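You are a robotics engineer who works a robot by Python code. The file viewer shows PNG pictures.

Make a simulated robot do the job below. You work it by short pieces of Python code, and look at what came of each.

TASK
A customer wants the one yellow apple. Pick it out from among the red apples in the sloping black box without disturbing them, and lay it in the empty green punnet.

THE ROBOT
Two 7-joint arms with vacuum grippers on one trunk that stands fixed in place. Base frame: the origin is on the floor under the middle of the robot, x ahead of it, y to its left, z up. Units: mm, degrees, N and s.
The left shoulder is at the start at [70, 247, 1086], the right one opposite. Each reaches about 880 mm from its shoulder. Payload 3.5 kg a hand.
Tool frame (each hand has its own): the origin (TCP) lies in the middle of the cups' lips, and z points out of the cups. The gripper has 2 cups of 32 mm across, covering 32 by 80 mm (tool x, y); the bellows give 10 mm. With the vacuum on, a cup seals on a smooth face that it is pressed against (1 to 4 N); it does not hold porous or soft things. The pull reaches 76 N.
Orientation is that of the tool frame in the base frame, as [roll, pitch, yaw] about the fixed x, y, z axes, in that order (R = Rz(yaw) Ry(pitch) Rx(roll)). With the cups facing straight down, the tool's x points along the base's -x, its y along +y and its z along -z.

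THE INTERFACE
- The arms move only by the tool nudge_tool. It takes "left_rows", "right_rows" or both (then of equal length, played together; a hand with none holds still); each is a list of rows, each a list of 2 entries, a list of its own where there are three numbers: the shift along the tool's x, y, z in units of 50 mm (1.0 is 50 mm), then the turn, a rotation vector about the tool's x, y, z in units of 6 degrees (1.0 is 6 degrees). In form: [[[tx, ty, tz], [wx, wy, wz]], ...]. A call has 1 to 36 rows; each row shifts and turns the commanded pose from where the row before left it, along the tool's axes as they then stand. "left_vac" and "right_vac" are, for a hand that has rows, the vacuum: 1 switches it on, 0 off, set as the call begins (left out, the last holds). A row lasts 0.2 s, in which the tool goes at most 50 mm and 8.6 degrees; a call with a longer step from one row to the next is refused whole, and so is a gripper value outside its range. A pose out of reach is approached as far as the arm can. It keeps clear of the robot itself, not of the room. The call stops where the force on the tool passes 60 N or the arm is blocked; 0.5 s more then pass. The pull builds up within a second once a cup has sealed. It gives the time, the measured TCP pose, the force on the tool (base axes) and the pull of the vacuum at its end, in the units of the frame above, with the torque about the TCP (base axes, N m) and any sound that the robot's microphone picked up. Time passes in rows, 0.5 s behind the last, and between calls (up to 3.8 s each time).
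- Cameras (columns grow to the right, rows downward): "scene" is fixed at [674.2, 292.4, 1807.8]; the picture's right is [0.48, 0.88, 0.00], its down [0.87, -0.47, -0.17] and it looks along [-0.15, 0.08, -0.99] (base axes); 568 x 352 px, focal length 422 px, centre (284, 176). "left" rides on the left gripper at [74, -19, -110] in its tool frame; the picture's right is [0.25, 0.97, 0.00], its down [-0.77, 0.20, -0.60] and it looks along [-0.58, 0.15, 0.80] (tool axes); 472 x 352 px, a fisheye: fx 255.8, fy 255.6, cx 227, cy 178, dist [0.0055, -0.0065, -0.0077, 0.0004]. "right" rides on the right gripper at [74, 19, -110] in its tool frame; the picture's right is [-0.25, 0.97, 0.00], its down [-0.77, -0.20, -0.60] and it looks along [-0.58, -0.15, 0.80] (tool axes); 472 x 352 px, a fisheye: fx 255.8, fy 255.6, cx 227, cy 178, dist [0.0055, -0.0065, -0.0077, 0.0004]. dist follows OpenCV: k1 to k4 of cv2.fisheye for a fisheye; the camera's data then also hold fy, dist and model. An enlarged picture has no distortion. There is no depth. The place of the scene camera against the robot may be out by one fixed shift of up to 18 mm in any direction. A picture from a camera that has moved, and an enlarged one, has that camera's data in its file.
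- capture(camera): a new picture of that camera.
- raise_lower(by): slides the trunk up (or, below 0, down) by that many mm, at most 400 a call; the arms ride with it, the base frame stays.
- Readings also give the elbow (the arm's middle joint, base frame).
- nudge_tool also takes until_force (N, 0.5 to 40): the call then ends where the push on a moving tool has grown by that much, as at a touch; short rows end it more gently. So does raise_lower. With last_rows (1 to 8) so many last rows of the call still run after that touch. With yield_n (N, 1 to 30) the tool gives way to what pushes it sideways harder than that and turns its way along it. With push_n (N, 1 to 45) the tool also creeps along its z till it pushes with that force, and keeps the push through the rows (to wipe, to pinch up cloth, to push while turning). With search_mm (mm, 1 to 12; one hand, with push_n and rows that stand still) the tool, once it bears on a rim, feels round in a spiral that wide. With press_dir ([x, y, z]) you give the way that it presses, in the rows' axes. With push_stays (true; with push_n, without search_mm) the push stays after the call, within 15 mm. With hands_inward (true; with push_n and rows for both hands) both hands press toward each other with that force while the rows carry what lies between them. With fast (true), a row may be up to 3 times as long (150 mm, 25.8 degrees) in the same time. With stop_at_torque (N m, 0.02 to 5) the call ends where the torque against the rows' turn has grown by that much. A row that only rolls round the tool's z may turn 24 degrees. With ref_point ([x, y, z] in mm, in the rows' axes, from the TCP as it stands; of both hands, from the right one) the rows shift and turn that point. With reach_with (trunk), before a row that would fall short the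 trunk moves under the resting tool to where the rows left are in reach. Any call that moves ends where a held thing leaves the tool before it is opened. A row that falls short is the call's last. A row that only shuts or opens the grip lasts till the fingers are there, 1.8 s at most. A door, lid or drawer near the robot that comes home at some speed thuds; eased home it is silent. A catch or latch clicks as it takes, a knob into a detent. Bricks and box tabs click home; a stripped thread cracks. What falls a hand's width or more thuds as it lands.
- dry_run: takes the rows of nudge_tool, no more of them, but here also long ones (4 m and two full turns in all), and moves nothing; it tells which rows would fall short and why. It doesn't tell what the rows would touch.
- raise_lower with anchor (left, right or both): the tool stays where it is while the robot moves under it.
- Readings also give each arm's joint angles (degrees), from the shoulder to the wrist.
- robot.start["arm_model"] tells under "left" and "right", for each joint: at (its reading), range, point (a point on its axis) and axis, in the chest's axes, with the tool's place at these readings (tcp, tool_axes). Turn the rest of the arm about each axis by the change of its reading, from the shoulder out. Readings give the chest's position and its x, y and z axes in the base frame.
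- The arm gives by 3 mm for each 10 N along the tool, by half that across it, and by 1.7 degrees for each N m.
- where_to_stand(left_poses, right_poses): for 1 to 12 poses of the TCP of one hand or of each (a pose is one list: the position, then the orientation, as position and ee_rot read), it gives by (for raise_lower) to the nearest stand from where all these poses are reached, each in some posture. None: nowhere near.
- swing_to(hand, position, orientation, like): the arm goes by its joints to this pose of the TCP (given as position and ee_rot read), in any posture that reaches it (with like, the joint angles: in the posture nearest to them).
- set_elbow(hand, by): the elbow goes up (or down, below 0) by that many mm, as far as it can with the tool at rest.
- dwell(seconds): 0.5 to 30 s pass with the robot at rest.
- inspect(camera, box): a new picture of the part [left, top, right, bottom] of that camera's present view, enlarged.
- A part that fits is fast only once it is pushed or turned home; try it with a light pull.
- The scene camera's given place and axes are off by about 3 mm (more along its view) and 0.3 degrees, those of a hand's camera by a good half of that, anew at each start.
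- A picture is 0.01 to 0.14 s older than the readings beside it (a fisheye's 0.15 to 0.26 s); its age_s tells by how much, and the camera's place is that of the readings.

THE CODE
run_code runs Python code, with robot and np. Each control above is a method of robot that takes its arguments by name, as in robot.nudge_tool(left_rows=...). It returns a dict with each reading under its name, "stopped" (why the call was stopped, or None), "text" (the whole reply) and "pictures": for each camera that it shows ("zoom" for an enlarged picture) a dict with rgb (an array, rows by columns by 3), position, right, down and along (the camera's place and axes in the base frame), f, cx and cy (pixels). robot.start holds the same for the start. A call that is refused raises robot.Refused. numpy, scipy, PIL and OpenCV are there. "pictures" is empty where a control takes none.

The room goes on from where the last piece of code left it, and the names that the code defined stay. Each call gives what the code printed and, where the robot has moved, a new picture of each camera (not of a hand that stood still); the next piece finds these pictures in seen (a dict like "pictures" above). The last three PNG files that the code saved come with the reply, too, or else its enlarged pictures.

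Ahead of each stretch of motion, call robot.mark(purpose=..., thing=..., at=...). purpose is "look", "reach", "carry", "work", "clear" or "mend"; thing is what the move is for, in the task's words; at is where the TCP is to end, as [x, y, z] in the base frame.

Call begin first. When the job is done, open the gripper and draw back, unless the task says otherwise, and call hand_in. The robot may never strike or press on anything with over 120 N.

Request:
begin()

```text
The code runs in /workdir/runs/start0.
t: 0.0
left_position: [396.7, 495.7, 1179.2]
left_ee_rot: [180.0, 0.0, 180.0]
left_wrist_force: [-0.7, -0.6, -0.1]
left_wrist_torque: [0.0, 0.02, -0.02]
left_pull: 0.2
left_joint angles: [159.6, -1.9, -63.4, 93.5, -60.3, -68.1, -3.3]
left_elbow: [214.0, 264.6, 1417.0]
right_position: [454.0, 69.4, 1185.8]
right_ee_rot: [-180.0, 0.0, -179.9]
right_wrist_force: [0.1, 1.0, 0.1]
right_wrist_torque: [0.02, -0.03, 0.01]
right_pull: 0.1
right_joint angles: [155.7, -15.5, 53.3, 68.8, 63.1, -78.1, -8.5]
right_elbow: [224.5, -129.3, 1386.0]
trunk travel left (down, up): [-581.0, 259.0]
chest position: [-0.4, -0.5, 1085.8]
chest axes: [[1.0, 0.0, -0.0001], [0.0, 1.0, -0.0002], [0.0001, 0.0002, 1.0]]
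at 0 s; pictures: scene, right, left
```

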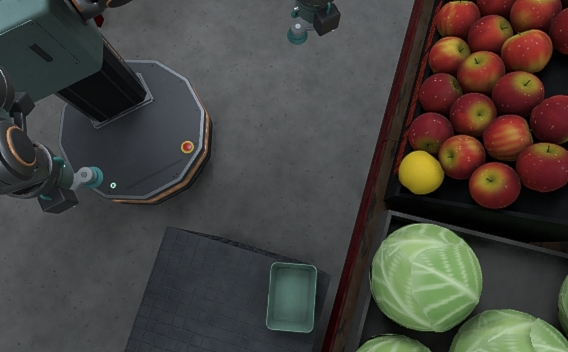

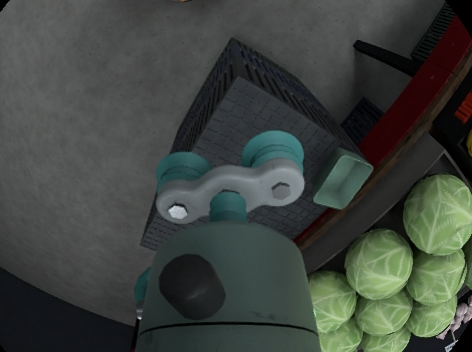

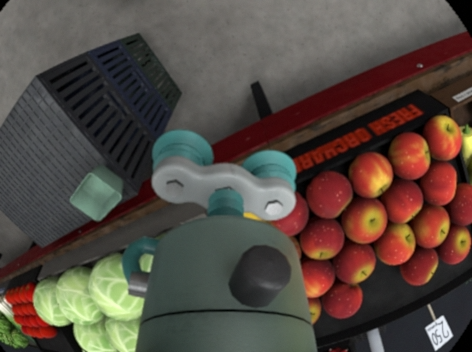

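```python
import pickle, json
from PIL import Image
print(robot.start.keys())
for k,v in robot.start['pictures'].items():
    print(k,{a:b for a,b in v.items() if a!='rgb'})
print(robot.start['arm_model'])
S0=robot.start['pictures']
z1=robot.inspect(camera='scene',box=[380,100,520,220]); print(z1['text'])
z2=robot.inspect(camera='scene',box=[240,245,345,345]); print(z2['text'])
z3=robot.inspect(camera='right',box=[290,120,400,230]); print(z3['text'])
for z in (z1,z2,z3): print({a:b for a,b in z['pictures']['zoom'].items() if a!='rgb'}, z['pictures']['zoom']['rgb'].shape)
```

```text
dict_keys(['stopped', 'text', 't', 'left_position', 'left_ee_rot', 'left_wrist_force', 'left_wrist_torque', 'left_pull', 'left_joint angles', 'left_elbow', 'right_position', 'right_ee_rot', 'right_wrist_force', 'right_wrist_torque', 'right_pull', 'right_joint angles', 'right_elbow', 'trunk travel left (down, up)', 'chest position', 'chest axes', 'pictures', 'arm_model'])
scene {'position': array([ 674.2,  292.4, 1807.8]), 'right': array([0.4753, 0.8798, 0.    ]), 'down': array([ 0.8671, -0.4685, -0.1691]), 'along': array([-0.1488,  0.0804, -0.9856]), 'f': 422.2, 'cx': 284.0, 'cy': 176.0, 'age_s': 0.067}
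right {'position': array([ 378.5,   89.3, 1296.3]), 'right': array([ 0.2521,  0.9677, -0.0011]), 'down': array([ 0.7722, -0.2004,  0.603 ]), 'along': array([ 0.5833, -0.1529, -0.7978]), 'f': 255.8, 'cx': 227.0, 'cy': 178.0, 'fy': 255.6, 'dist': array([ 0.0055, -0.0065, -0.0077,  0.0004]), 'model': 'fisheye', 'age_s': 0.196}
left {'position': array([ 319.9,  477.2, 1288.7]), 'right': array([-2.522e-01,  9.677e-01, -1.000e-04]), 'down': array([0.7717, 0.2011, 0.6033]), 'along': array([ 0.5839,  0.152 , -0.7975]), 'f': 255.8, 'cx': 227.0, 'cy': 178.0, 'fy': 255.6, 'dist': array([ 0.0055, -0.0065, -0.0077,  0.0004]), 'model': 'fisheye', 'age_s': 0.233}
{'left': {'at': [159.64, -1.85, -63.39, 93.47, -60.3, -68.06, -3.34], 'range': [[-66.0, 170.0], [-23.0, 147.0], [-147.0, 147.0], [2.0, 144.0], [-84.0, 84.0], [-115.0, 115.0], [-172.0, 172.0]], 'point': [[69.9, 174.0, 0.1], [69.9, 246.5, 0.1], [107.1, 243.0, 100.6], [207.4, 262.7, 330.9], [323.5, 492.2, 312.4], [395.5, 496.4, 283.3], [395.5, 496.5, 228.3]], 'axis': [[0.0, -1.0, -0.0002], [-0.9376, -0.0001, 0.3478], [-0.3476, 0.0325, -0.9371], [-0.8332, 0.4477, 0.3246], [0.373, 0.0216, 0.9276], [0.0583, -0.9983, -0.0001], [0.0, -0.0001, 1.0]], 'slides': [False, False, False, False, False, False, False], 'tcp': [395.5, 496.5, 93.3], 'tool_axes': [[-1.0, 0.0, 0.0], [0.0, 1.0, 0.0001], [0.0, 0.0001, -1.0]]}, 'right': {'at': [155.68, -15.46, 53.3, 68.82, 63.11, -78.06, -8.48], 'range': [[-66.0, 170.0], [-23.0, 147.0], [-147.0, 147.0], [2.0, 144.0], [-84.0, 84.0], [-115.0, 115.0], [-172.0, 172.0]], 'point': [[69.9, -174.4, 0.0], [69.9, -246.9, 0.0], [112.4, -218.4, 94.2], [225.8, -127.7, 300.1], [377.9, 80.5, 306.6], [453.1, 69.3, 290.5], [453.1, 69.3, 235.5]], 'axis': [[0.0, -1.0, -0.0002], [0.9113, 0.0001, -0.4118], [0.3969, 0.2664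, 0.8784], [-0.7963, 0.5759, 0.1851], [-0.2051, 0.0309, -0.9783], [-0.1475, -0.9891, -0.0003], [-0.0004, 0.0004, -1.0]], 'slides': [False, False, False, False, False, False, False], 'tcp': [453.0, 69.4, 100.5], 'tool_axes': [[-1.0, 0.0, 0.0004], [0.0, 1.0, 0.0004], [-0.0004, 0.0004, -1.0]]}}
2.93 times; it has an f, cx and cy of its own
3.52 times; it has an f, cx and cy of its own
3.24 times; it has an f, cx and cy of its own
{'position': array([ 674.2,  292.4, 1807.8]), 'right': array([0.4753, 0.8798, 0.    ]), 'down': array([ 0.8671, -0.4685, -0.1691]), 'along': array([-0.1488,  0.0804, -0.9856]), 'f': 1238.6, 'cx': -202.9, 'cy': 222.9, 'age_s': 0.067} (352, 568, 3)
{'position': array([ 674.2,  292.4, 1807.8]), 'right': array([0.4753, 0.8798, 0.    ]), 'down': array([ 0.8671, -0.4685, -0.1691]), 'along': array([-0.1488,  0.0804, -0.9856]), 'f': 1486.3, 'cx': 254.1, 'cy': -242.9, 'age_s': 0.067} (352, 568, 3)
{'position': array([ 378.5,   89.3, 1296.3]), 'right': array([ 0.2521,  0.9677, -0.0011]), 'down': array([ 0.7722, -0.2004,  0.603 ]), 'along': array([ 0.5833, -0.1529, -0.7978]), 'f': 829.8, 'cx': -208.7, 'cy': 248.1, 'age_s': 0.196} (472, 472, 3)
at 0 s; pictures: 002_zoom.png, 003_zoom.png, 004_zoom.png
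```

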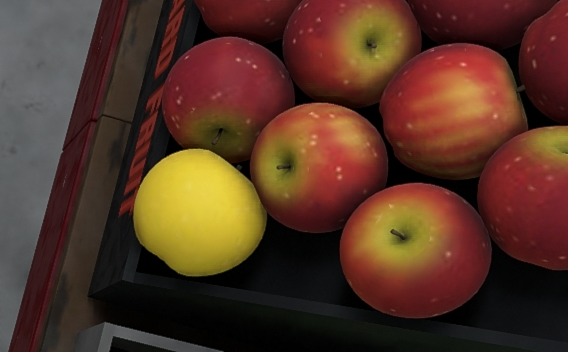

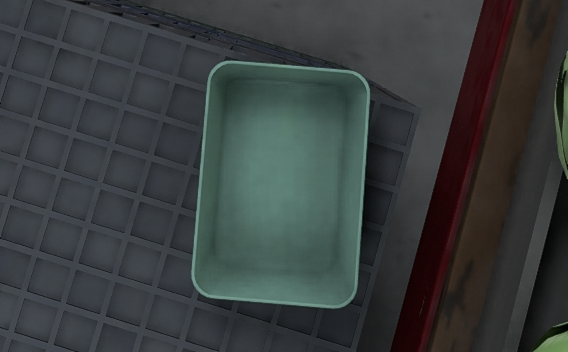

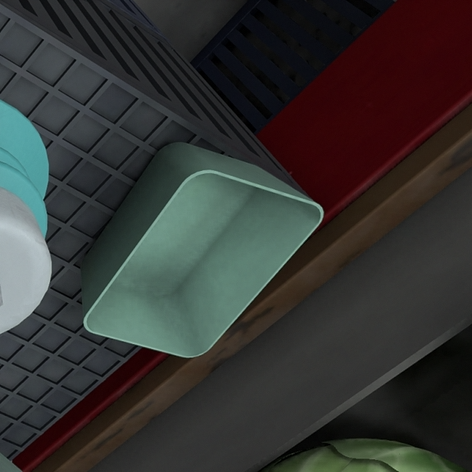

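```python
z4=robot.inspect(camera='left',box=[215,140,395,320])
z5=robot.inspect(camera='right',box=[412,90,472,180])
z6=robot.inspect(camera='scene',box=[385,140,465,205])
for z in (z4,z5,z6): print({a:b for a,b in z['pictures']['zoom'].items() if a!='rgb'}, z['pictures']['zoom']['rgb'].shape)
```

```text
{'position': array([ 319.9,  477.2, 1288.7]), 'right': array([-2.522e-01,  9.677e-01, -1.000e-04]), 'down': array([0.7717, 0.2011, 0.6033]), 'along': array([ 0.5839,  0.152 , -0.7975]), 'f': 500.2, 'cx': 26.1, 'cy': 91.4, 'age_s': 0.233} (472, 472, 3)
{'position': array([ 378.5,   89.3, 1296.3]), 'right': array([ 0.2521,  0.9677, -0.0011]), 'down': array([ 0.7722, -0.2004,  0.603 ]), 'along': array([ 0.5833, -0.1529, -0.7978]), 'f': 696.6, 'cx': -614.8, 'cy': 426.9, 'age_s': 0.196} (472, 472, 3)
{'position': array([ 674.2,  292.4, 1807.8]), 'right': array([0.4753, 0.8798, 0.    ]), 'down': array([ 0.8671, -0.4685, -0.1691]), 'along': array([-0.1488,  0.0804, -0.9856]), 'f': 2286.6, 'cx': -479.6, 'cy': 195.0, 'age_s': 0.067} (352, 568, 3)
at 0 s; pictures: 005_zoom.png, 006_zoom.png, 007_zoom.png
```

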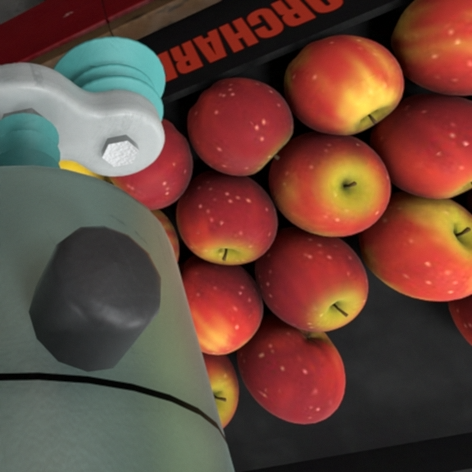

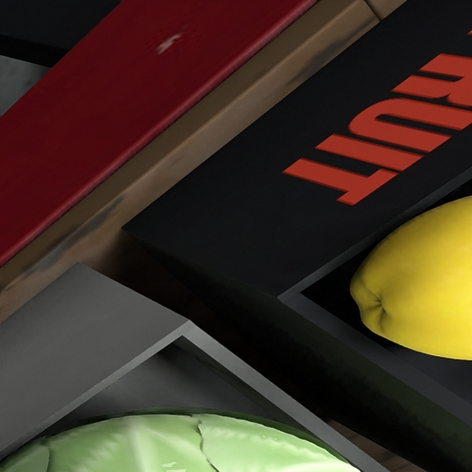

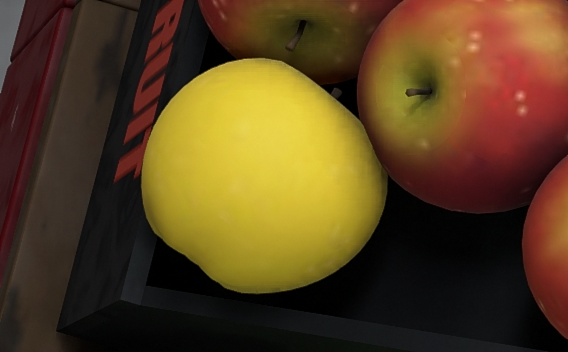

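```python
import cv2
from scipy.spatial.transform import Rotation as Rot
np.set_printoptions(precision=2,suppress=True)
def P(z): return z['pictures']['zoom']
def ray(c,u,v):
    if c.get('model')=='fisheye':
        K=np.array([[c['f'],0,c['cx']],[0,c['fy'],c['cy']],[0,0,1.]])
        x,y=cv2.fisheye.undistortPoints(np.array([[[u,v]]],float),K,np.array(c['dist']))[0,0]
    else:
        x=(u-c['cx'])/c['f']; y=(v-c['cy'])/c['f']
    d=x*np.array(c['right'])+y*np.array(c['down'])+np.array(c['along'])
    return np.array(c['position'],float),d/np.linalg.norm(d)
def proj(c,p):
    q=np.array(p)-c['position']; x,y,z=q@c['right'],q@c['down'],q@c['along']
    if c.get('model')=='fisheye':
        r=np.hypot(x,y); th=np.arctan2(r,z); k=c['dist']
        td=th*(1+k[0]*th**2+k[1]*th**4+k[2]*th**6+k[3]*th**8)
        return np.array([c['cx']+c['f']*td*x/r,c['cy']+c['fy']*td*y/r])
    return np.array([c['cx']+c['f']*x/z,c['cy']+c['f']*y/z])
def tri(*obs):
    A=np.zeros((3,3));b=np.zeros(3);rs=[]
    for c,u,v in obs:
        o,d=ray(c,u,v);M=np.eye(3)-np.outer(d,d);A+=M;b+=M@o;rs.append((o,M))
    p=np.linalg.solve(A,b)
    return p,[ (M@(p-o)) for o,M in rs]
print('box top corner',tri((P(z6),123,300),(P(z5),278,297)))
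print('box bottom corner',tri((P(z6),57,331),(P(z5),123,228)))
print('box inner corner',tri((P(z6),147,285),(P(z5),299,293)))
print('T bottom',tri((P(z6),114,181),(P(z5),283,172)))
print('grey box corner',tri((P(z1),104,323),(P(z5),188,320)))
print('stem',tri((P(z1),372,45),(P(z4),346,185)))
print('stem2',tri((P(z1),372,45),(P(z4),226,250)))
for n,a,b in [('pun1',(213,67),(197,172)),('pun2',(365,76),(323,210)),('pun3',(351,302),(196,357)),('pun4',(197,296),(85,325))]:
    print(n,tri((P(z2),*a),(P(z3),*b)))
print(proj(S0['scene'],robot.start['left_position']),proj(S0['scene'],robot.start['right_position']))
for k in S0: Image.fromarray(S0[k]['rgb']).resize((S0[k]['rgb'].shape[1]*2,704),Image.LANCZOS).save(k+'_0.png')
```

```text
box top corner (array([689.6 , 550.39, 923.43]), [array([ 0.91, -0.8 , -0.22]), array([-0.91,  0.8 ,  0.22])])
box bottom corner (array([689.23, 549.6 , 816.16]), [array([ 0.78, -0.71, -0.17]), array([-0.78,  0.71,  0.17])])
box inner corner (array([689.35, 561.29, 923.52]), [array([ 1.27, -1.09, -0.31]), array([-1.27,  1.09,  0.31])])
T bottom (array([645.89, 591.72, 858.69]), [array([ 1.29, -1.  , -0.36]), array([-1.29,  1.  ,  0.36])])
grey box corner (array([710.29, 527.29, 903.89]), [array([ 0.78, -0.74, -0.16]), array([-0.78,  0.74,  0.16])])
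stem (array([606.35, 828.53, 948.83]), [array([-19.76,  28.96,  17.83]), array([ 19.76, -28.96, -17.83])])
stem2 (array([ 632.44,  739.26, 1029.19]), [array([ 0.86, -2.61, -1.56]), array([-0.86,  2.61,  1.56])])
pun1 (array([691.05, 255.02, 877.11]), [array([-0.34,  0.56, -0.03]), array([ 0.34, -0.56,  0.03])])
pun2 (array([741.02, 333.49, 873.68]), [array([ 0.35, -0.52,  0.  ]), array([-0.35,  0.52, -0.  ])])
pun3 (array([852.8 , 261.69, 873.7 ]), [array([ 0.18, -0.39,  0.05]), array([-0.18,  0.39, -0.05])])
pun4 (array([804.82, 184.69, 872.38]), [array([-0.96,  2.38, -0.42]), array([ 0.96, -2.38,  0.42])])
[313.28  32.87] [ 81.7  188.59]
at 0 s; pictures: scene_0.png, right_0.png, left_0.png
```

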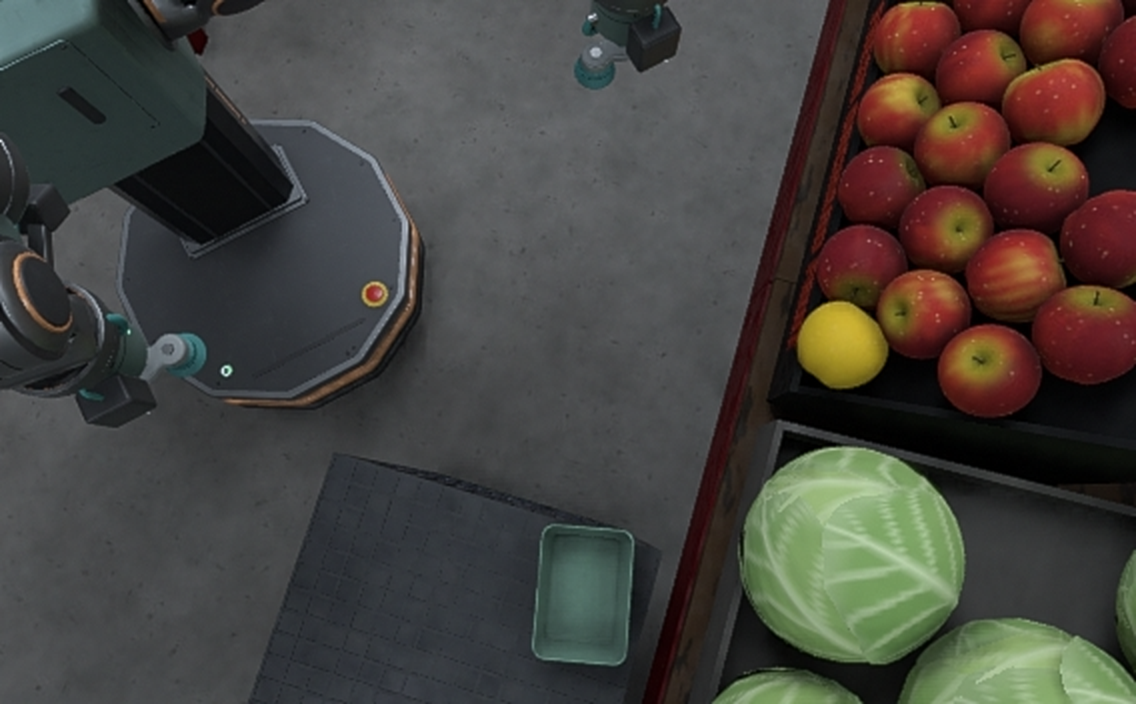

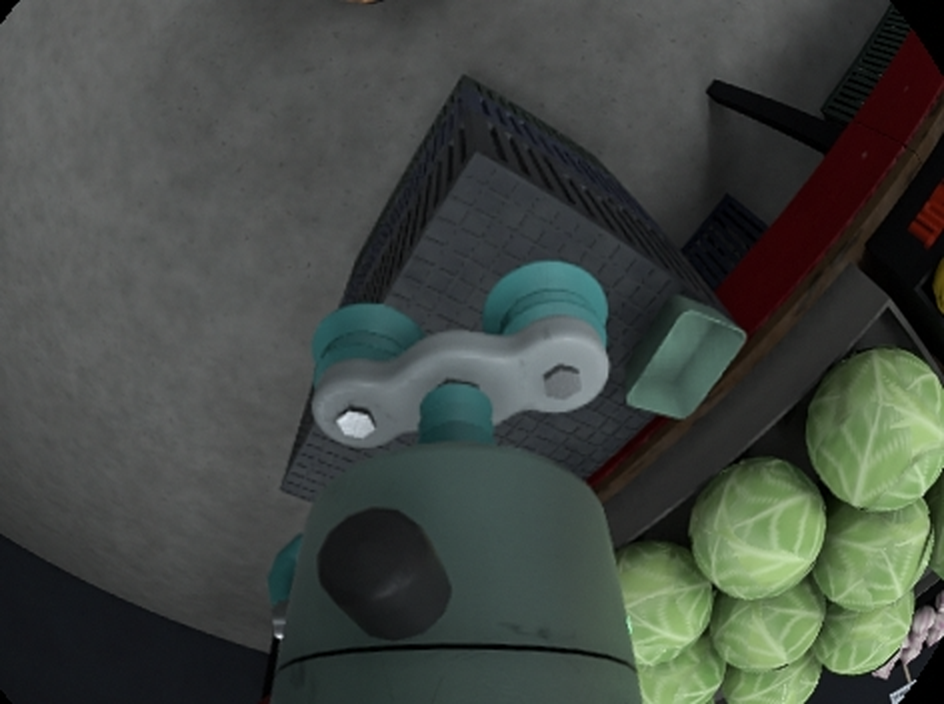

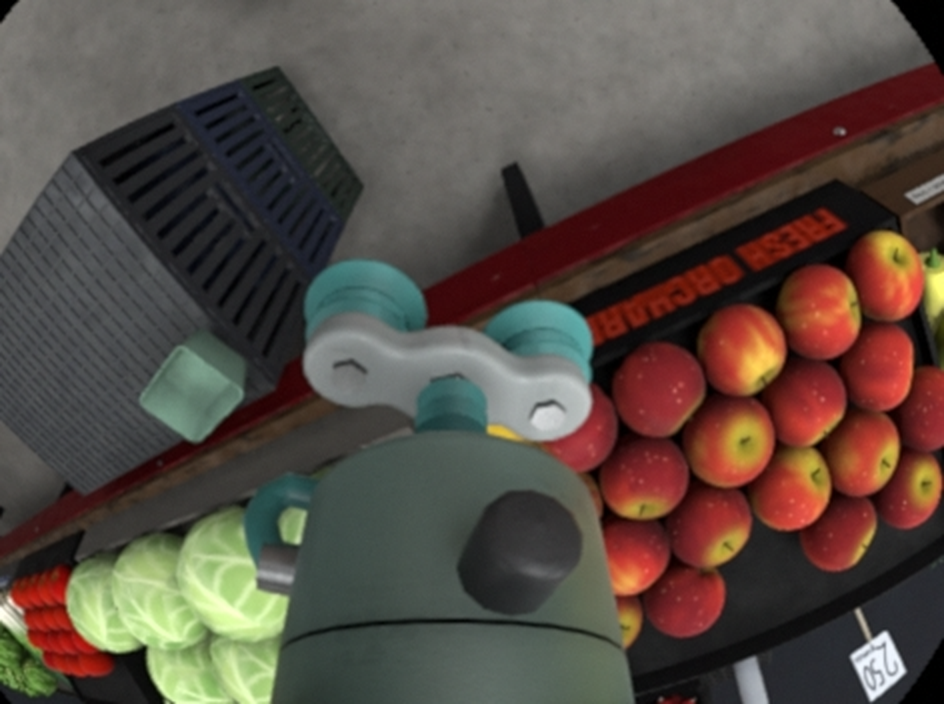

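```python
z7=robot.inspect(camera='left',box=[60,155,135,230])
z8=robot.inspect(camera='scene',box=[268,5,338,64])
z9=robot.inspect(camera='scene',box=[55,150,125,209])
for z in (z7,z8,z9): print({a:b for a,b in z['pictures']['zoom'].items() if a in('f','cx','cy')})
```

```text
{'f': 1176.1, 'cx': 914.3, 'cy': 155.3}
{'f': 2519.1, 'cx': 170.6, 'cy': 1020.2}
{'f': 2519.1, 'cx': 1441.4, 'cy': 155.1}
at 0 s; pictures: 008_zoom.png, 009_zoom.png, 010_zoom.png
```

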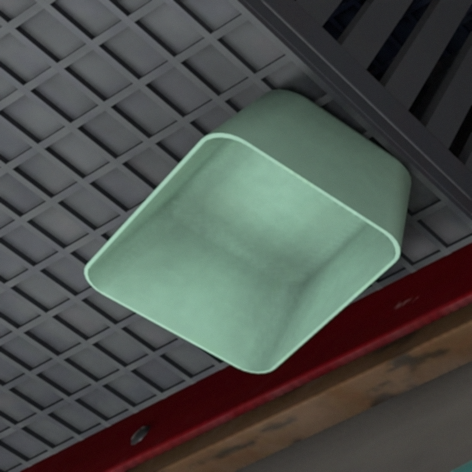

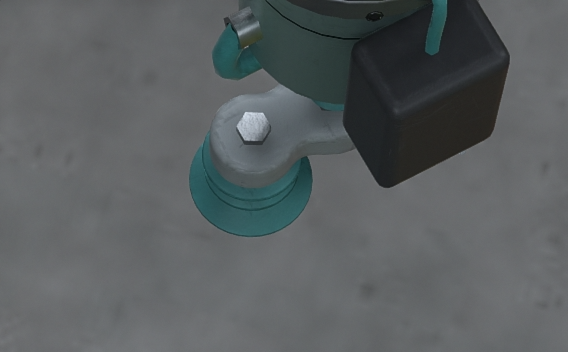

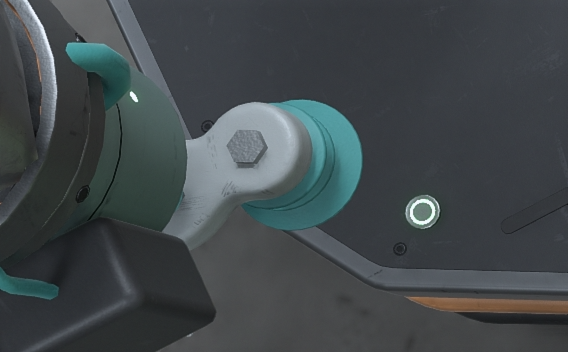

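```python
from scipy.optimize import least_squares
Lp=np.array(robot.start['left_position']);Rp=np.array(robot.start['right_position'])
def sh(c,s):
    d=dict(c); d['position']=np.array(c['position'])+s; return d
def onz(c,u,v,z):
    o,d=ray(c,u,v); return o+d*(z-o[2])/d[2]
lipL=[(190,178),(250,237),(312,180),(206,219),(296,218),(199,149)]
lipR=[(362,160),(300,99),(297,230),(345,118),(344,207),(256,221)]
for c,pts,ctr in ((P(z8),lipL,Lp+[0,-24,0]),(P(z9),lipR,Rp+[0,24,0])):
    q=np.array([onz(c,u,v,ctr[2]) for u,v in pts])
    r=least_squares(lambda x:np.linalg.norm(q[:,:2]-x[:2],axis=1)-x[2],[*ctr[:2],16]); print(r.x,ctr,r.fun)
for n,a,b,c in [('pun1',(213,67),(197,172),(216,135)),('pun2',(365,76),(323,210),(399,250)),('pun3',(351,302),(196,357),(260,373)),('pun4',(197,296),(85,325),(86,275))]:
    print(n,tri((P(z3),*b),(P(z7),*c)),tri((P(z2),*a),(P(z7),*c)))
```

```text
[388.06 471.45  16.43] [ 396.7  471.7 1179.2] [-0.12  0.04  0.04  0.07 -0.09  0.06]
[446.06  89.54  16.68] [ 454.    93.4 1185.8] [-0.03  0.07 -0.09 -0.09  0.14  0.01]
pun1 (array([693.06, 257.18, 871.96]), [array([-0.91, -0.15, -0.74]), array([0.91, 0.15, 0.74])]) (array([692.18, 255.4 , 870.46]), [array([ 0.67,  1.21, -0.04]), array([-0.67, -1.21,  0.04])])
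pun2 (array([743.07, 334.35, 870.71]), [array([-0.46, -0.08, -0.44]), array([0.46, 0.08, 0.44])]) (array([740.94, 334.45, 871.75]), [array([0.14, 0.34, 0.03]), array([-0.14, -0.34, -0.03])])
pun3 (array([855.33, 262.48, 868.36]), [array([-1.59, -0.25, -1.89]), array([1.59, 0.25, 1.89])]) (array([854.1 , 261.95, 866.14]), [array([0.05, 0.12, 0.01]), array([-0.05, -0.12, -0.01])])
pun4 (array([801.65, 186.72, 870.27]), [array([-1.91, -0.29, -1.98]), array([1.91, 0.29, 1.98])]) (array([807.58, 181.26, 861.27]), [array([ 0.18,  0.31, -0.01]), array([-0.18, -0.31,  0.01])])
at 0 s; pictures: none, as the robot has not moved
```

```python
def ymask(rgb):
    h=cv2.cvtColor(np.ascontiguousarray(rgb).astype(np.uint8),cv2.COLOR_RGB2HSV)
    m=((h[...,0]>=21)&(h[...,0]<=34)&(h[...,1]>130)&(h[...,2]>60)).astype(np.uint8)
    m=cv2.morphologyEx(m,cv2.MORPH_OPEN,np.ones((3,3),np.uint8))
    cs,_=cv2.findContours(m,cv2.RETR_EXTERNAL,cv2.CHAIN_APPROX_NONE)
    c=max(cs,key=cv2.contourArea)[:,0,:]
    H,W=m.shape
    return c[(c[:,0]>1)&(c[:,0]<W-2)&(c[:,1]>1)&(c[:,1]<H-2)]
# bundle adjust
def adj(c,x):
    d=dict(c); R=Rot.from_rotvec(np.radians(x[3:6])).as_matrix()
    d['position']=np.array(c['position'])+x[:3]
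    for k in('right','down','along'): d[k]=R@np.array(c[k])
    return d
feats=[[('s',z6,123,300),('r',z5,278,297)],[('s',z6,57,331),('r',z5,123,228)],[('s',z6,114,181),('r',z5,283,172)],[('s',z1,104,323),('r',z5,188,320)],
 [('s',z2,213,67),('r',z3,197,172),('l',z7,216,135)],[('s',z2,365,76),('r',z3,323,210),('l',z7,399,250)],[('s',z2,351,302),('r',z3,196,357),('l',z7,260,373)],[('s',z2,197,296),('r',z3,85,325),('l',z7,86,275)]]
def res(x):
    X={'s':x[:6],'r':x[6:12],'l':x[12:18]};out=[]
    for f in feats:
        p,r=tri(*[(adj(P(z),X[k]),u,v) for k,z,u,v in f]); out+=list(np.ravel(r)/1.0)
    for z,pts,ctr in ((z8,lipL,Lp+[0,-24,0]),(z9,lipR,Rp+[0,24,0])):
        q=np.array([onz(adj(P(z),X['s']),u,v,ctr[2]) for u,v in pts]); out+=list((np.linalg.norm(q-ctr,axis=1)-x[18])/1.0)
    out+=list(x[:3]/10)+list(x[3:6]/.25)+list(x[6:9]/1.5)+list(x[9:12]/.15)+list(x[12:15]/1.5)+list(x[15:18]/.15)+[(x[18]-16)/.3]
    return np.array(out)
r=least_squares(res,np.r_[np.zeros(18),16]); XB=r.x; print(XB,r.cost)
XS,XR,XL=XB[:6],XB[6:12],XB[12:18]
for f in feats: print(tri(*[(adj(P(z),{'s':XS,'r':XR,'l':XL}[k]),u,v) for k,z,u,v in f])[0])
c6=ymask(P(z6)['rgb']);c5=ymask(P(z5)['rgb'])
rays=[ray(adj(P(z6),XS),u,v) for u,v in c6[::8]]+[ray(adj(P(z5),XR),u,v) for u,v in c5[::6]]
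def sres(x,rays): return np.array([np.linalg.norm(np.cross(x[:3]-o,d))-x[3] for o,d in rays])
r=least_squares(sres,[680,610,930,42],args=(rays,)); print(r.x,np.std(r.fun)); A0=r.x
sc=adj(S0['scene'],XS); lc=adj(S0['left'],XL)
for n,a,b in [('A',(881,186),(658,389)),('B',(946,229),(645,478)),('C',(962,143),(728,441)),('D',(1036,187),(708,526)),('E',(899,111),(741,350)),('F',(1112,237),(684,598)),('n1',(862,267),(572,426)),('n3',(1016,276),(629,557))]:
    print(n,tri((sc,a[0]/2,a[1]/2),(lc,b[0]/2,b[1]/2)))
```

```text
[ 6.42  0.45 -6.28  0.08  0.07 -0.1   0.03 -0.96 -0.2  -0.05  0.05 -0.08
  0.57  0.67  0.47 -0.01 -0.12  0.14 16.18] 10.382767891244423
[694.39 552.86 918.2 ]
[694.07 552.56 809.31]
[650.46 594.77 852.53]
[715.2  529.73 898.37]
[696.63 256.63 869.1 ]
[746.35 334.98 868.28]
[858.7  262.79 866.37]
[810.04 184.78 864.4 ]
[678.37 610.84 955.53  42.95] 1.3476374562699704
A (array([554.15, 734.06, 956.8 ]), [array([ 0.62, -2.25, -1.28]), array([-0.62,  2.25,  1.28])])
B (array([628.57, 746.81, 998.51]), [array([ 0.25, -0.78, -0.46]), array([-0.25,  0.78,  0.46])])
C (array([ 561.94,  804.96, 1002.62]), [array([ 1.18, -2.44, -1.75]), array([-1.18,  2.44,  1.75])])
D (array([ 637.87,  816.77, 1043.75]), [array([ 0.84, -1.69, -1.22]), array([-0.84,  1.69,  1.22])])
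E (array([492.31, 795.89, 955.72]), [array([ 1.14, -2.46, -1.73]), array([-1.14,  2.46,  1.73])])
F (array([ 710.31,  822.92, 1084.52]), [array([ 0.36, -0.72, -0.52]), array([-0.36,  0.72,  0.52])])
n1 (array([618.66, 672.47, 954.35]), [array([ 0.16, -1.25, -0.57]), array([-0.16,  1.25,  0.57])])
n3 (array([ 700.13,  756.43, 1042.05]), [array([-0.21,  0.62,  0.37]), array([ 0.21, -0.62, -0.37])])
at 0 s; pictures: none, as the robot has not moved
```

```python
from scipy.spatial.transform import Slerp
reds=np.array([[554.15,734.06,956.8],[628.57,746.81,998.51],[561.94,804.96,1002.62],[637.87,816.77,1043.75],[492.31,795.89,955.72],[710.31,822.92,1084.52],[618.66,672.47,954.35],[700.13,756.43,1042.05],A0[:3]])
u,s,vt=np.linalg.svd(reds-reds.mean(0)); n=vt[2]*np.sign(vt[2][2]); print('normal',n,np.degrees(np.arccos(n[2])),np.degrees(np.arctan2(-n[1],-n[0])),s)
o,d=ray(sc,462,157); n2=o+d*((reds.mean(0)-o)@n)/(d@n); print('n2',n2,np.linalg.norm(n2-A0[:3]),np.linalg.norm(reds[6]-A0[:3]))
def toolR(az,tilt):
    return Rot.from_euler('z',az,degrees=True).as_matrix()@Rot.from_euler('y',-tilt,degrees=True).as_matrix()@np.diag([-1.,1,-1])
def eul(R): return Rot.from_matrix(R).as_euler('xyz',degrees=True)
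def pose(r): return np.array(r['left_position'],float),Rot.from_euler('xyz',r['left_ee_rot'],degrees=True).as_matrix()
def rows_from(p,R,path):
    rows=[]
    for q,Q in path:
        rows.append([(R.T@(q-p)/50).tolist(),(np.degrees(Rot.from_matrix(R.T@Q).as_rotvec())/6).tolist()]); p,R=q,Q
    return rows
def ease(t): return t*t*(3-2*t)
def bez(pts,t):
    pts=[np.array(p,float) for p in pts]
    while len(pts)>1: pts=[a*(1-t)+b*t for a,b in zip(pts,pts[1:])]
    return pts[0]
def curve(pts,R0,R1,N):
    sl=Slerp([0,1],Rot.from_matrix([R0,R1]))
    return [(bez(pts,ease(i/N)),sl(ease(i/N)).as_matrix()) for i in range(1,N+1)]
RG=toolR(45,32); print(RG)
CUP=np.array([0,24.,0])
pg=A0[:3]-RG@(CUP+[0,0,43]); pre=pg-RG[:,2]*60
p0,R0=pose(robot.start)
path=curve([p0,pre-RG[:,2]*70,pre],R0,RG,14)
rows1=rows_from(p0,R0,path); print(pg,pre,np.max([np.linalg.norm(r[0]) for r in rows1]),np.max([np.linalg.norm(r[1]) for r in rows1]))
RP=toolR(0,30); pp=np.array([778,260,847.])-RP@(CUP+[0,0,43])
print(robot.dry_run(left_rows=rows_from(p0,R0,path+[(pg,RG),(pg-RG[:,2]*110,RG),(pp+[0,0,130],RP),(pp,RP)]))['text'])
print(robot.where_to_stand(left_poses=[[*pg,*eul(RG)],[*pp,*eul(RP)]])['text'])
rc=adj(S0['right'],XR)
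print('cabbage',tri((sc,427,277),(rc,441,214),(lc,124,286)))
```

```text
normal [-0.41 -0.43  0.8 ] 36.69417343895596 46.403135958062485 [229.17 221.67   4.96]
n2 [690.65 682.28 998.27] 84.15204779358544 85.81991571654001
[[-0.6  -0.71  0.37]
 [-0.6   0.71  0.37]
 [-0.53  0.   -0.85]]
[679.23 577.76 991.99] [ 656.75  555.28 1042.88] 0.7441072473512407 0.9707009853688833
every row is in reach
by: 0.0
cabbage (array([ 809.54,  441.21, 1048.33]), [array([-28.06, -43.48, -17.32]), array([24.29, -6.07, 27.93]), array([  3.77,  49.55, -10.61])])
at 0 s; pictures: scene
```

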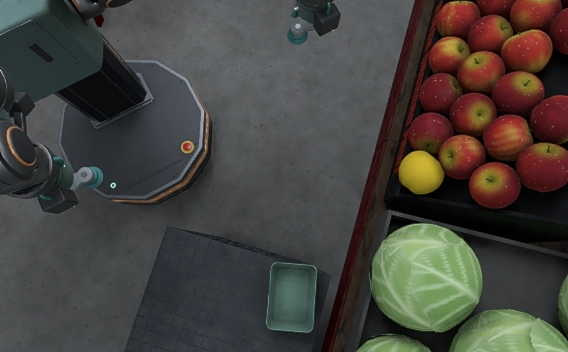

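```python
print('cabbage',tri((sc,427,277),(rc,441,214)))
RG=toolR(46,35)
pg=A0[:3]-RG@(CUP+[0,0,43]); pre=pg-RG[:,2]*60
path=curve([p0,pre-RG[:,2]*70,pre],R0,RG,14)
rows1=rows_from(p0,R0,path)
d=robot.dry_run(left_rows=rows1)['text']; print(d)
if d.startswith('every'):
    robot.mark(purpose='reach',thing='yellow apple',at=pg.tolist())
    r1=robot.nudge_tool(left_rows=rows1); print(r1['text']); print(pre,eul(RG))
```

```text
cabbage (array([857.11, 509.7 , 971.97]), [array([-0.47,  0.57,  0.05]), array([ 0.47, -0.57, -0.05])])
every row is in reach
t: 3.1
left_position: [655.4, 552.2, 1038.9]
left_ee_rot: [-179.9, 34.8, -134.2]
left_wrist_force: [0.3, -0.5, -0.1]
left_wrist_torque: [0.01, 0.01, -0.02]
left_pull: 0.1
left_joint angles: [132.3, -0.5, -46.8, 79.4, -23.5, -24.9, 38.1]
left_elbow: [347.5, 264.8, 1310.8]
right_position: [454.4, 69.6, 1185.6]
right_ee_rot: [-180.0, 0.0, -179.9]
right_wrist_force: [0.8, 0.0, 0.6]
right_wrist_torque: [0.03, -0.02, 0.0]
right_pull: 0.2
right_joint angles: [155.7, -15.6, 53.1, 68.7, 63.0, -78.2, -8.5]
right_elbow: [224.9, -128.1, 1386.3]
left joints allow a turn about the tool's z of: [250.0, -190.0]
trunk travel left (down, up): [-581.0, 259.0]
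chest position: [-0.2, -0.6, 1085.3]
chest axes: [[1.0, 0.0, -0.0003], [0.0, 1.0, -0.0001], [0.0003, 0.0001, 1.0]]
[ 654.6   551.67 1039.9 ] [-180.   35. -134.]
at 3 s; pictures: scene, left
```

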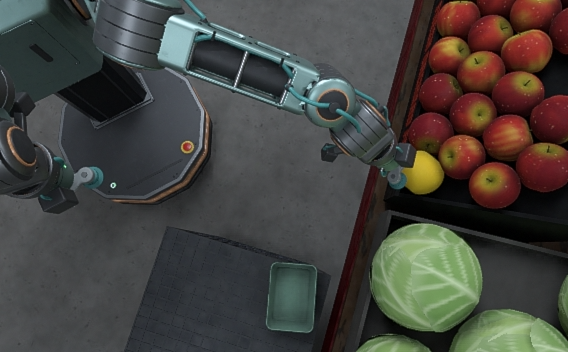

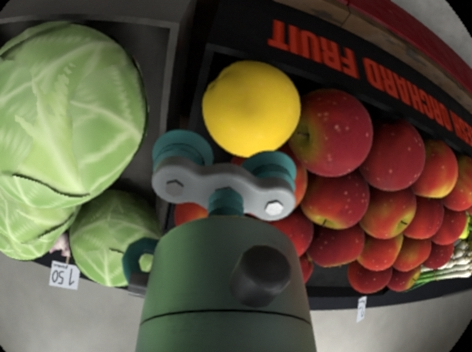

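```python
S1=dict(seen)
z10=robot.inspect(camera='left',box=[185,40,320,175])
z11=robot.inspect(camera='scene',box=[370,135,465,205])
print(proj(S1['left'],A0[:3]))
c10=ymask(P(z10)['rgb'])
im=P(z10)['rgb'].copy(); im[c10[:,1],c10[:,0]]=[0,0,255]; Image.fromarray(im).save('c10.png')
raysL=[ray(P(z10),u,v) for u,v in c10[::10]]
r=least_squares(sres,A0,args=(rays+raysL,),loss='soft_l1'); print(r.x,np.std(r.fun)); A1=r.x
raysS=[ray(adj(P(z6),XS),u,v) for u,v in c6[::8]]; raysR=[ray(adj(P(z5),XR),u,v) for u,v in c5[::6]]
for rr in (raysS+raysL,raysR+raysL):
    r=least_squares(sres,A0,args=(rr,),loss='soft_l1'); print(r.x,np.std(r.fun))
p1,R1=pose(r1); print('in tool',R1.T@(A1[:3]-p1))
Image.fromarray(P(z11)['rgb']).save('z11.png')
```

```text
[250.94 106.4 ]
[678.04 611.61 957.09  43.38] 4.1066927235543185
[677.69 611.   958.42  42.98] 4.462202540220489
[680.73 617.45 953.64  44.58] 4.703584726536795
in tool [ -1.24  25.36 100.46]
at 3 s; pictures: c10.png, z11.png
```

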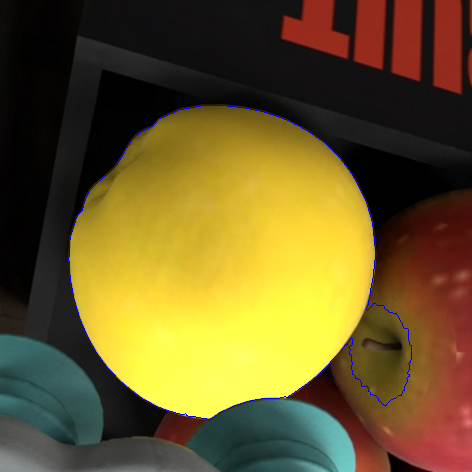

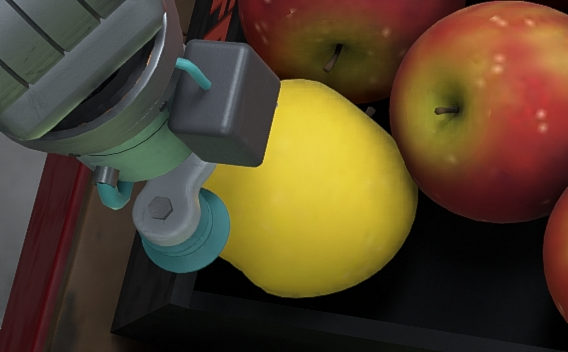

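```python
k=~(((c10[:,0]>340)&(c10[:,1]>298))|((c10[:,1]>392)&(c10[:,0]>205)))
raysL=[ray(P(z10),u,v) for u,v in c10[k][::8]]
for rr in (raysS+raysL,raysR+raysL,raysS+raysL+raysR):
    r=least_squares(sres,A0,args=(rr,),loss='soft_l1'); print(r.x,np.std(r.fun),R1.T@(r.x[:3]-p1))
A1=r.x
cal=tri((adj(P(z5),XR),380,305),(P(z10),112,178)); print(cal, R1.T@(cal[0]-A1[:3]))
print('box corner',tri((adj(P(z6),XS),123,300),(P(z10),78,36),(adj(P(z5),XR),278,297)))
print('T',tri((adj(P(z6),XS),114,181),(S1['left'],272,19),(adj(P(z5),XR),283,172)))
# scene check with the free cup
c=adj(P(z11),XS); im=P(z11)['rgb'].copy()
for a in np.linspace(0,2*np.pi,40):
    u,v=proj(c,p1+R1@[16*np.cos(a),-24+16*np.sin(a),0]); cv2.circle(im,(int(round(u)),int(round(v))),1,(255,0,255),-1)
u,v=proj(c,A1[:3]-R1[:,2]*43); cv2.circle(im,(int(u),int(v)),3,(0,0,255),-1)
Image.fromarray(im).save('chk.png')
```

```text
[677.93 610.79 958.33  42.78] 1.3180544130755185 [-1.41 24.87 99.06]
[682.03 618.72 952.34  44.61] 0.7275227298557536 [ -5.01  27.48 108.84]
[678.28 611.41 957.05  43.15] 1.3759076409924793 [ -1.25  25.05 100.5 ]
(array([695.7 , 580.63, 943.28]), [array([ 1.45, -0.23,  0.97]), array([-1.45,  0.23, -0.97])]) [ 16.01 -33.94   5.7 ]
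box corner (array([694.6 , 553.4 , 919.13]), [array([0.12, 0.83, 0.25]), array([-0.45, -1.32, -1.12]), array([0.33, 0.49, 0.88])])
T (array([651.93, 594.21, 853.99]), [array([ 1.51, -0.15, -0.09]), array([-3.17,  0.13, -0.95]), array([1.66, 0.02, 1.04])])
at 3 s; pictures: chk.png
```

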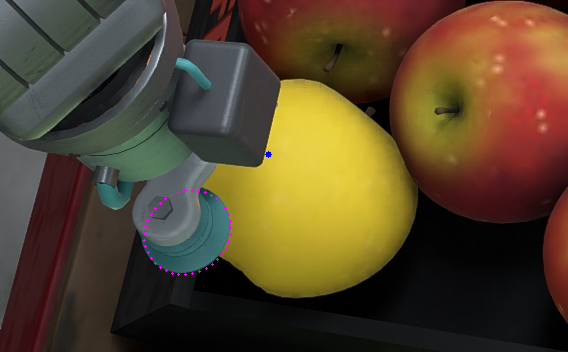

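```python
robot.mark(purpose='reach',thing='yellow apple',at=(p1+R1@[-1.3,1,60]).tolist())
rows=[[[-1.3/5/50,1.0/5/50,10/50],[0,0,0]]]*5+[[[0,0,3/50],[0,0,0]]]+[[[0,0,1.5/50],[0,0,0]]]*10
r2=robot.nudge_tool(left_rows=rows,left_vac=1,until_force=3); print(r2['text'])
p2,R2=pose(r2); print(R1.T@(p2-p1))
```

```text
t: 6.9
left_position: [678.0, 578.5, 990.6]
left_ee_rot: [178.6, 34.8, -133.7]
left_wrist_force: [1.9, -1.1, 0.1]
left_wrist_torque: [0.41, 0.47, 0.49]
left_pull: 37.9
left_joint angles: [124.8, 4.1, -45.0, 71.4, -20.6, -24.8, 39.5]
left_elbow: [374.2, 293.6, 1270.4]
right_position: [454.4, 69.2, 1185.6]
right_ee_rot: [-180.0, -0.1, -179.9]
right_wrist_force: [0.1, -1.1, 0.7]
right_wrist_torque: [0.0, 0.01, 0.03]
right_pull: 0.0
right_joint angles: [155.7, -15.6, 53.1, 68.6, 63.0, -78.3, -8.5]
right_elbow: [224.9, -128.1, 1386.3]
left joints allow a turn about the tool's z of: [260.0, -200.0]
trunk travel left (down, up): [-581.0, 259.0]
chest position: [-0.2, -0.9, 1085.3]
chest axes: [[1.0, -0.0002, -0.0003], [0.0002, 1.0, 0.0002], [0.0003, -0.0002, 1.0]]
stopped in row 12 (left hand): the force on the tool changed by as much as was asked; the commanded pose now lies on the row's line, as far along as the tool got
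[-0.86  2.24 59.41]
at 7 s; pictures: scene, left
```

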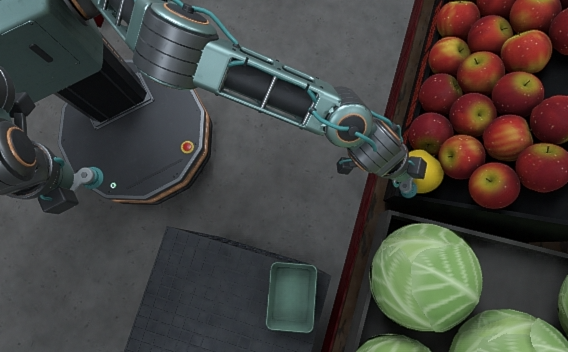

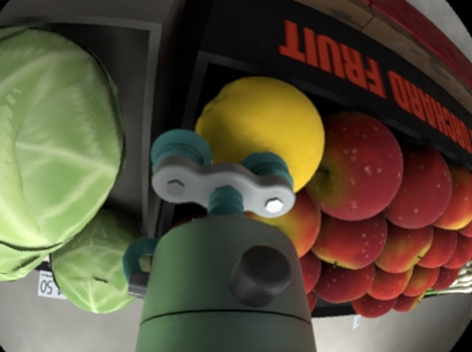

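```python
S2=dict(seen)
robot.mark(purpose='carry',thing='yellow apple',at=(p2-RG[:,2]*45).tolist())
steps=[1.5,3,4,5,6,6,6,6,4.5,3]
r3=robot.nudge_tool(left_rows=[[[0,0,-s/50],[0,0,0]] for s in steps]); print(r3['text'])
p3,R3=pose(r3)
z12=robot.inspect(camera='scene',box=[380,100,520,220])
z13=robot.inspect(camera='left',box=[180,55,340,215])
```

```text
t: 9.2
left_position: [659.5, 559.6, 1028.4]
left_ee_rot: [-179.9, 35.0, -134.1]
left_wrist_force: [0.3, -1.0, -3.0]
left_wrist_torque: [0.41, 0.5, 0.45]
left_pull: 38.3
left_joint angles: [130.9, 1.0, -45.9, 77.8, -22.2, -24.5, 37.7]
left_elbow: [354.1, 273.9, 1302.0]
right_position: [454.4, 69.5, 1185.6]
right_ee_rot: [-180.0, -0.1, -179.9]
right_wrist_force: [0.1, 0.1, 0.6]
right_wrist_torque: [0.03, 0.02, 0.03]
right_pull: 0.0
right_joint angles: [155.7, -15.6, 53.1, 68.7, 63.0, -78.3, -8.5]
right_elbow: [224.9, -128.1, 1386.3]
left joints allow a turn about the tool's z of: [250.0, -190.0]
trunk travel left (down, up): [-581.0, 259.0]
chest position: [-0.2, -0.7, 1085.3]
chest axes: [[1.0, 0.0, -0.0003], [0.0, 1.0, 0.0], [0.0003, 0.0, 1.0]]
at 9 s; pictures: scene, left, 022_zoom.png, 023_zoom.png
```

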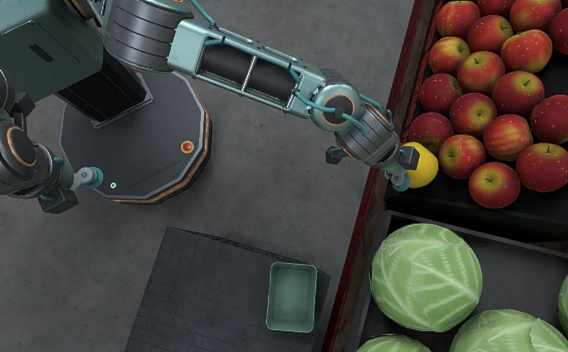

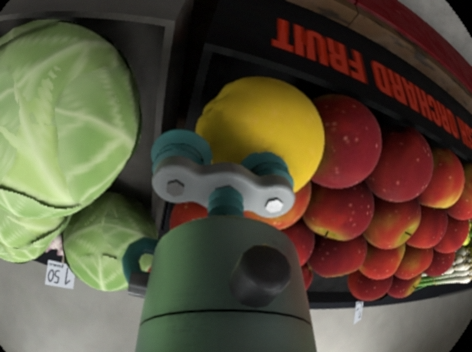

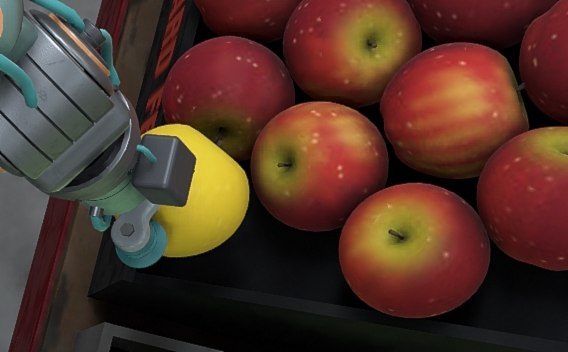

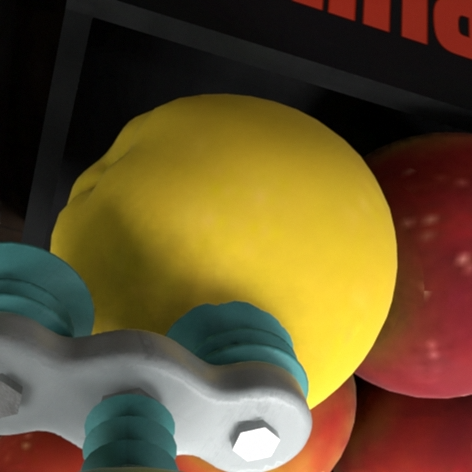

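```python
c13=ymask(P(z13)['rgb']); k=((c13[:,1]<235)|(c13[:,0]>318)); c13=c13[k]
c12=ymask(P(z12)['rgb']); k=((c12[:,0]>203)|((c12[:,1]>248)&(c12[:,0]>170))|((c12[:,1]<130)&(c12[:,0]>150)&(c12[:,0]<190))); k&=~((c12[:,0]>190)&(c12[:,1]<165)); c12=c12[k]
rr=[ray(P(z13),u,v) for u,v in c13[::8]]+[ray(adj(P(z12),XS),u,v) for u,v in c12[::2]]
r=least_squares(sres,np.r_[A1[:3]-RG[:,2]*45,43],args=(rr,),loss='soft_l1'); print(r.x,np.std(r.fun)); AT=R3.T@(r.x[:3]-p3); print('apple in tool',AT)
# punnet rim: rounded rectangle fitted to the bright rim line in three views
from scipy.ndimage import map_coordinates,gaussian_filter
from scipy.optimize import minimize
def rrect(x,n=12):
    cx,cy,cz,a,L,W,rad=x; pts=[]
    cs=[(1,1),(-1,1),(-1,-1),(1,-1)]
    for i,(sx,sy) in enumerate(cs):
        c=np.array([sx*(L/2-rad),sy*(W/2-rad)])
        for t in np.linspace(0,np.pi/2,6): pts.append(c+rad*np.array([np.cos(t+i*np.pi/2),np.sin(t+i*np.pi/2)]))
        s2=cs[(i+1)%4]; e=np.array([s2[0]*(L/2-rad),s2[1]*(W/2-rad)])+pts[-1]-c; s=pts[-1]
        for t in np.linspace(0,1,n+2)[1:-1]: pts.append(s*(1-t)+e*t)
    pts=np.array(pts); a=np.radians(a); M=np.array([[np.cos(a),-np.sin(a)],[np.sin(a),np.cos(a)]])
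    return np.c_[pts@M.T+[cx,cy],np.full(len(pts),cz)]
def projn(c,ps):
    q=ps-c['position']; z=q@c['along']; return np.c_[c['cx']+c['f']*(q@c['right'])/z,c['cy']+c['f']*(q@c['down'])/z]
views=[adj(P(z2),XS),adj(P(z3),XR),adj(P(z7),XL)]
x=np.array([778,260,867,-32.5,142,100,14.])
for sg in (4,2.5):
    gs=[gaussian_filter(v['rgb'][...,1].astype(float),sg)-gaussian_filter(cv2.morphologyEx(np.ascontiguousarray(v['rgb'][...,1]),cv2.MORPH_OPEN,np.ones((7,7),np.uint8)).astype(float),sg) for v in views]
    f=lambda x:-sum(map_coordinates(g,projn(v,rrect(x))[:,::-1].T,order=1).mean() for g,v in zip(gs,views))
    x=minimize(f,x,method='Powell').x; print(x)
PU=x
ims=[]
for v in views:
    im=np.zeros((472,v['rgb'].shape[1],3),np.uint8); im[:v['rgb'].shape[0]]=v['rgb']
    for u,w in projn(v,rrect(x)): cv2.circle(im,(int(round(u)),int(round(w))),1,(255,0,0),-1)
    for u,w in projn(v,rrect(x-[0,0,65,0,12,12,0])): cv2.circle(im,(int(round(u)),int(round(w))),1,(255,255,0),-1)
    ims.append(im)
Image.fromarray(np.hstack(ims)).save('pun.png')
print('crate corner',tri((sc,167,227),(rc,238,77),(lc,37,76)))
```

```text
[659.52 593.53 995.55  43.43] 0.7084208994676564
apple in tool [-1.13 23.67 40.85]
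[776.94 260.06 867.42 -33.16 137.57  97.31  11.23]
[776.97 260.1  867.36 -33.15 137.8   97.67  12.29]
crate corner (array([506.11,  76.49, 800.85]), [array([ 1.77,  0.59, -0.44]), array([-0.57,  0.71, -0.17]), array([-1.2, -1.3,  0.6])])
at 9 s; pictures: pun.png
```

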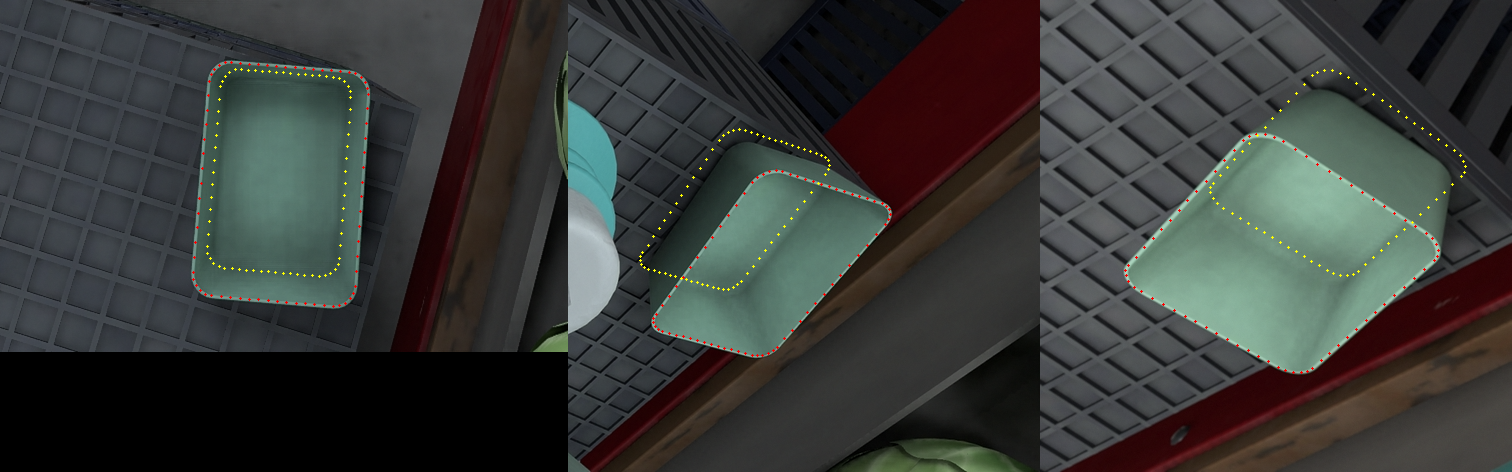

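```python
RP=toolR(-10,28)
a3=p3+R3@AT; ah=np.array([PU[0],PU[1],925.])
N=18; sl=Slerp([0,1],Rot.from_matrix([R3,RP])); path=[]
for i in range(1,N+1):
    t=ease(i/N); a=bez([a3,a3-RG[:,2]*115,ah+[-25,0,150],ah],t); Q=sl(ease(np.clip((t-.05)/.9,0,1))*.5+t*.5).as_matrix(); path.append((a-Q@AT,Q))
cab=np.array([857,510,972.])
for q,Q in path:
    a=q+Q@AT; print(a,'cab',round(np.linalg.norm(a-cab)-112-44),round(np.linalg.norm(q+Q@[0,-24,0]-cab)-112-16),'reds',round(min(np.linalg.norm(a-n2),np.linalg.norm(a-reds[6]))-87))
rows4=rows_from(p3,R3,path); mx=(np.max([np.linalg.norm(r[0]) for r in rows4]),np.max([np.linalg.norm(r[1]) for r in rows4])); print(mx)
pp=np.array([PU[0],PU[1],850.])-RP@AT
d=robot.dry_run(left_rows=rows_from(p3,R3,path+[(pp-[0,0,10],RP)]))['text']; print(d)
ok=all(np.linalg.norm(q+Q@AT-cab)-156>20 and np.linalg.norm(q+Q@[0,-24,0]-cab)-128>20 for q,Q in path)
if d.startswith('every') and ok and mx[0]<1 and mx[1]<1.43:
    robot.mark(purpose='carry',thing='yellow apple',at=pp.tolist())
    r4=robot.nudge_tool(left_rows=rows4); print(r4['text']); p4,R4=pose(r4); print(p4+R4@AT)
```

```text
[658.34 592.21 998.04] cab 61 66 reds 9
[ 655.44  587.83 1004.86] cab 63 70 reds 14
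[ 652.25  579.28 1014.68] cab 64 77 reds 24
[ 650.37  565.23 1025.96] cab 65 83 reds 40
[ 651.24  544.75 1037.05] cab 63 90 reds 61
[ 655.82  517.67 1046.39] cab 59 98 reds 88
[ 664.41  484.78 1052.61] cab 54 106 reds 120
[ 676.67  447.77 1054.65] cab 52 116 reds 155
[ 691.69  409.02 1051.85] cab 54 129 reds 191
[ 708.17  371.26 1044.  ] cab 60 142 reds 228
[ 724.67  337.09 1031.4 ] cab 70 156 reds 261
[ 739.87  308.63 1014.85] cab 81 167 reds 290
[752.73 287.1  995.62] cab 91 176 reds 313
[762.69 272.71 975.38] cab 99 181 reds 329
[769.67 264.59 956.12] cab 105 184 reds 340
[774.01 261.09 939.96] cab 108 185 reds 346
[776.28 260.17 928.98] cab 110 185 reds 349
[776.97 260.1  925.  ] cab 111 185 reds 350
(np.float64(0.7860436322864672), np.float64(1.030022972744461))
every row is in reach
t: 13.1
left_position: [753.8, 241.0, 961.2]
left_ee_rot: [179.6, 28.2, 169.9]
left_wrist_force: [1.0, -0.3, -2.8]
left_wrist_torque: [0.69, -0.06, 0.39]
left_pull: 38.2
left_joint angles: [123.3, -12.6, -32.2, 67.5, -40.9, -21.8, 18.6]
left_elbow: [375.4, 184.9, 1256.2]
right_position: [452.9, 70.0, 1185.3]
right_ee_rot: [-180.0, 0.0, -179.9]
right_wrist_force: [0.6, -0.5, -0.7]
right_wrist_torque: [0.02, -0.03, -0.03]
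right_pull: 0.0
right_joint angles: [155.8, -15.6, 53.1, 68.6, 63.0, -78.3, -8.6]
right_elbow: [225.3, -125.2, 1383.6]
left joints allow a turn about the tool's z of: [100.0, -240.0]
trunk travel left (down, up): [-581.0, 259.0]
chest position: [0.8, -1.0, 1084.9]
chest axes: [[1.0, 0.0, -0.0005], [0.0, 1.0, -0.0003], [0.0005, 0.0003, 1.0]]
[777.91 261.04 925.88]
at 13 s; pictures: scene, left
```

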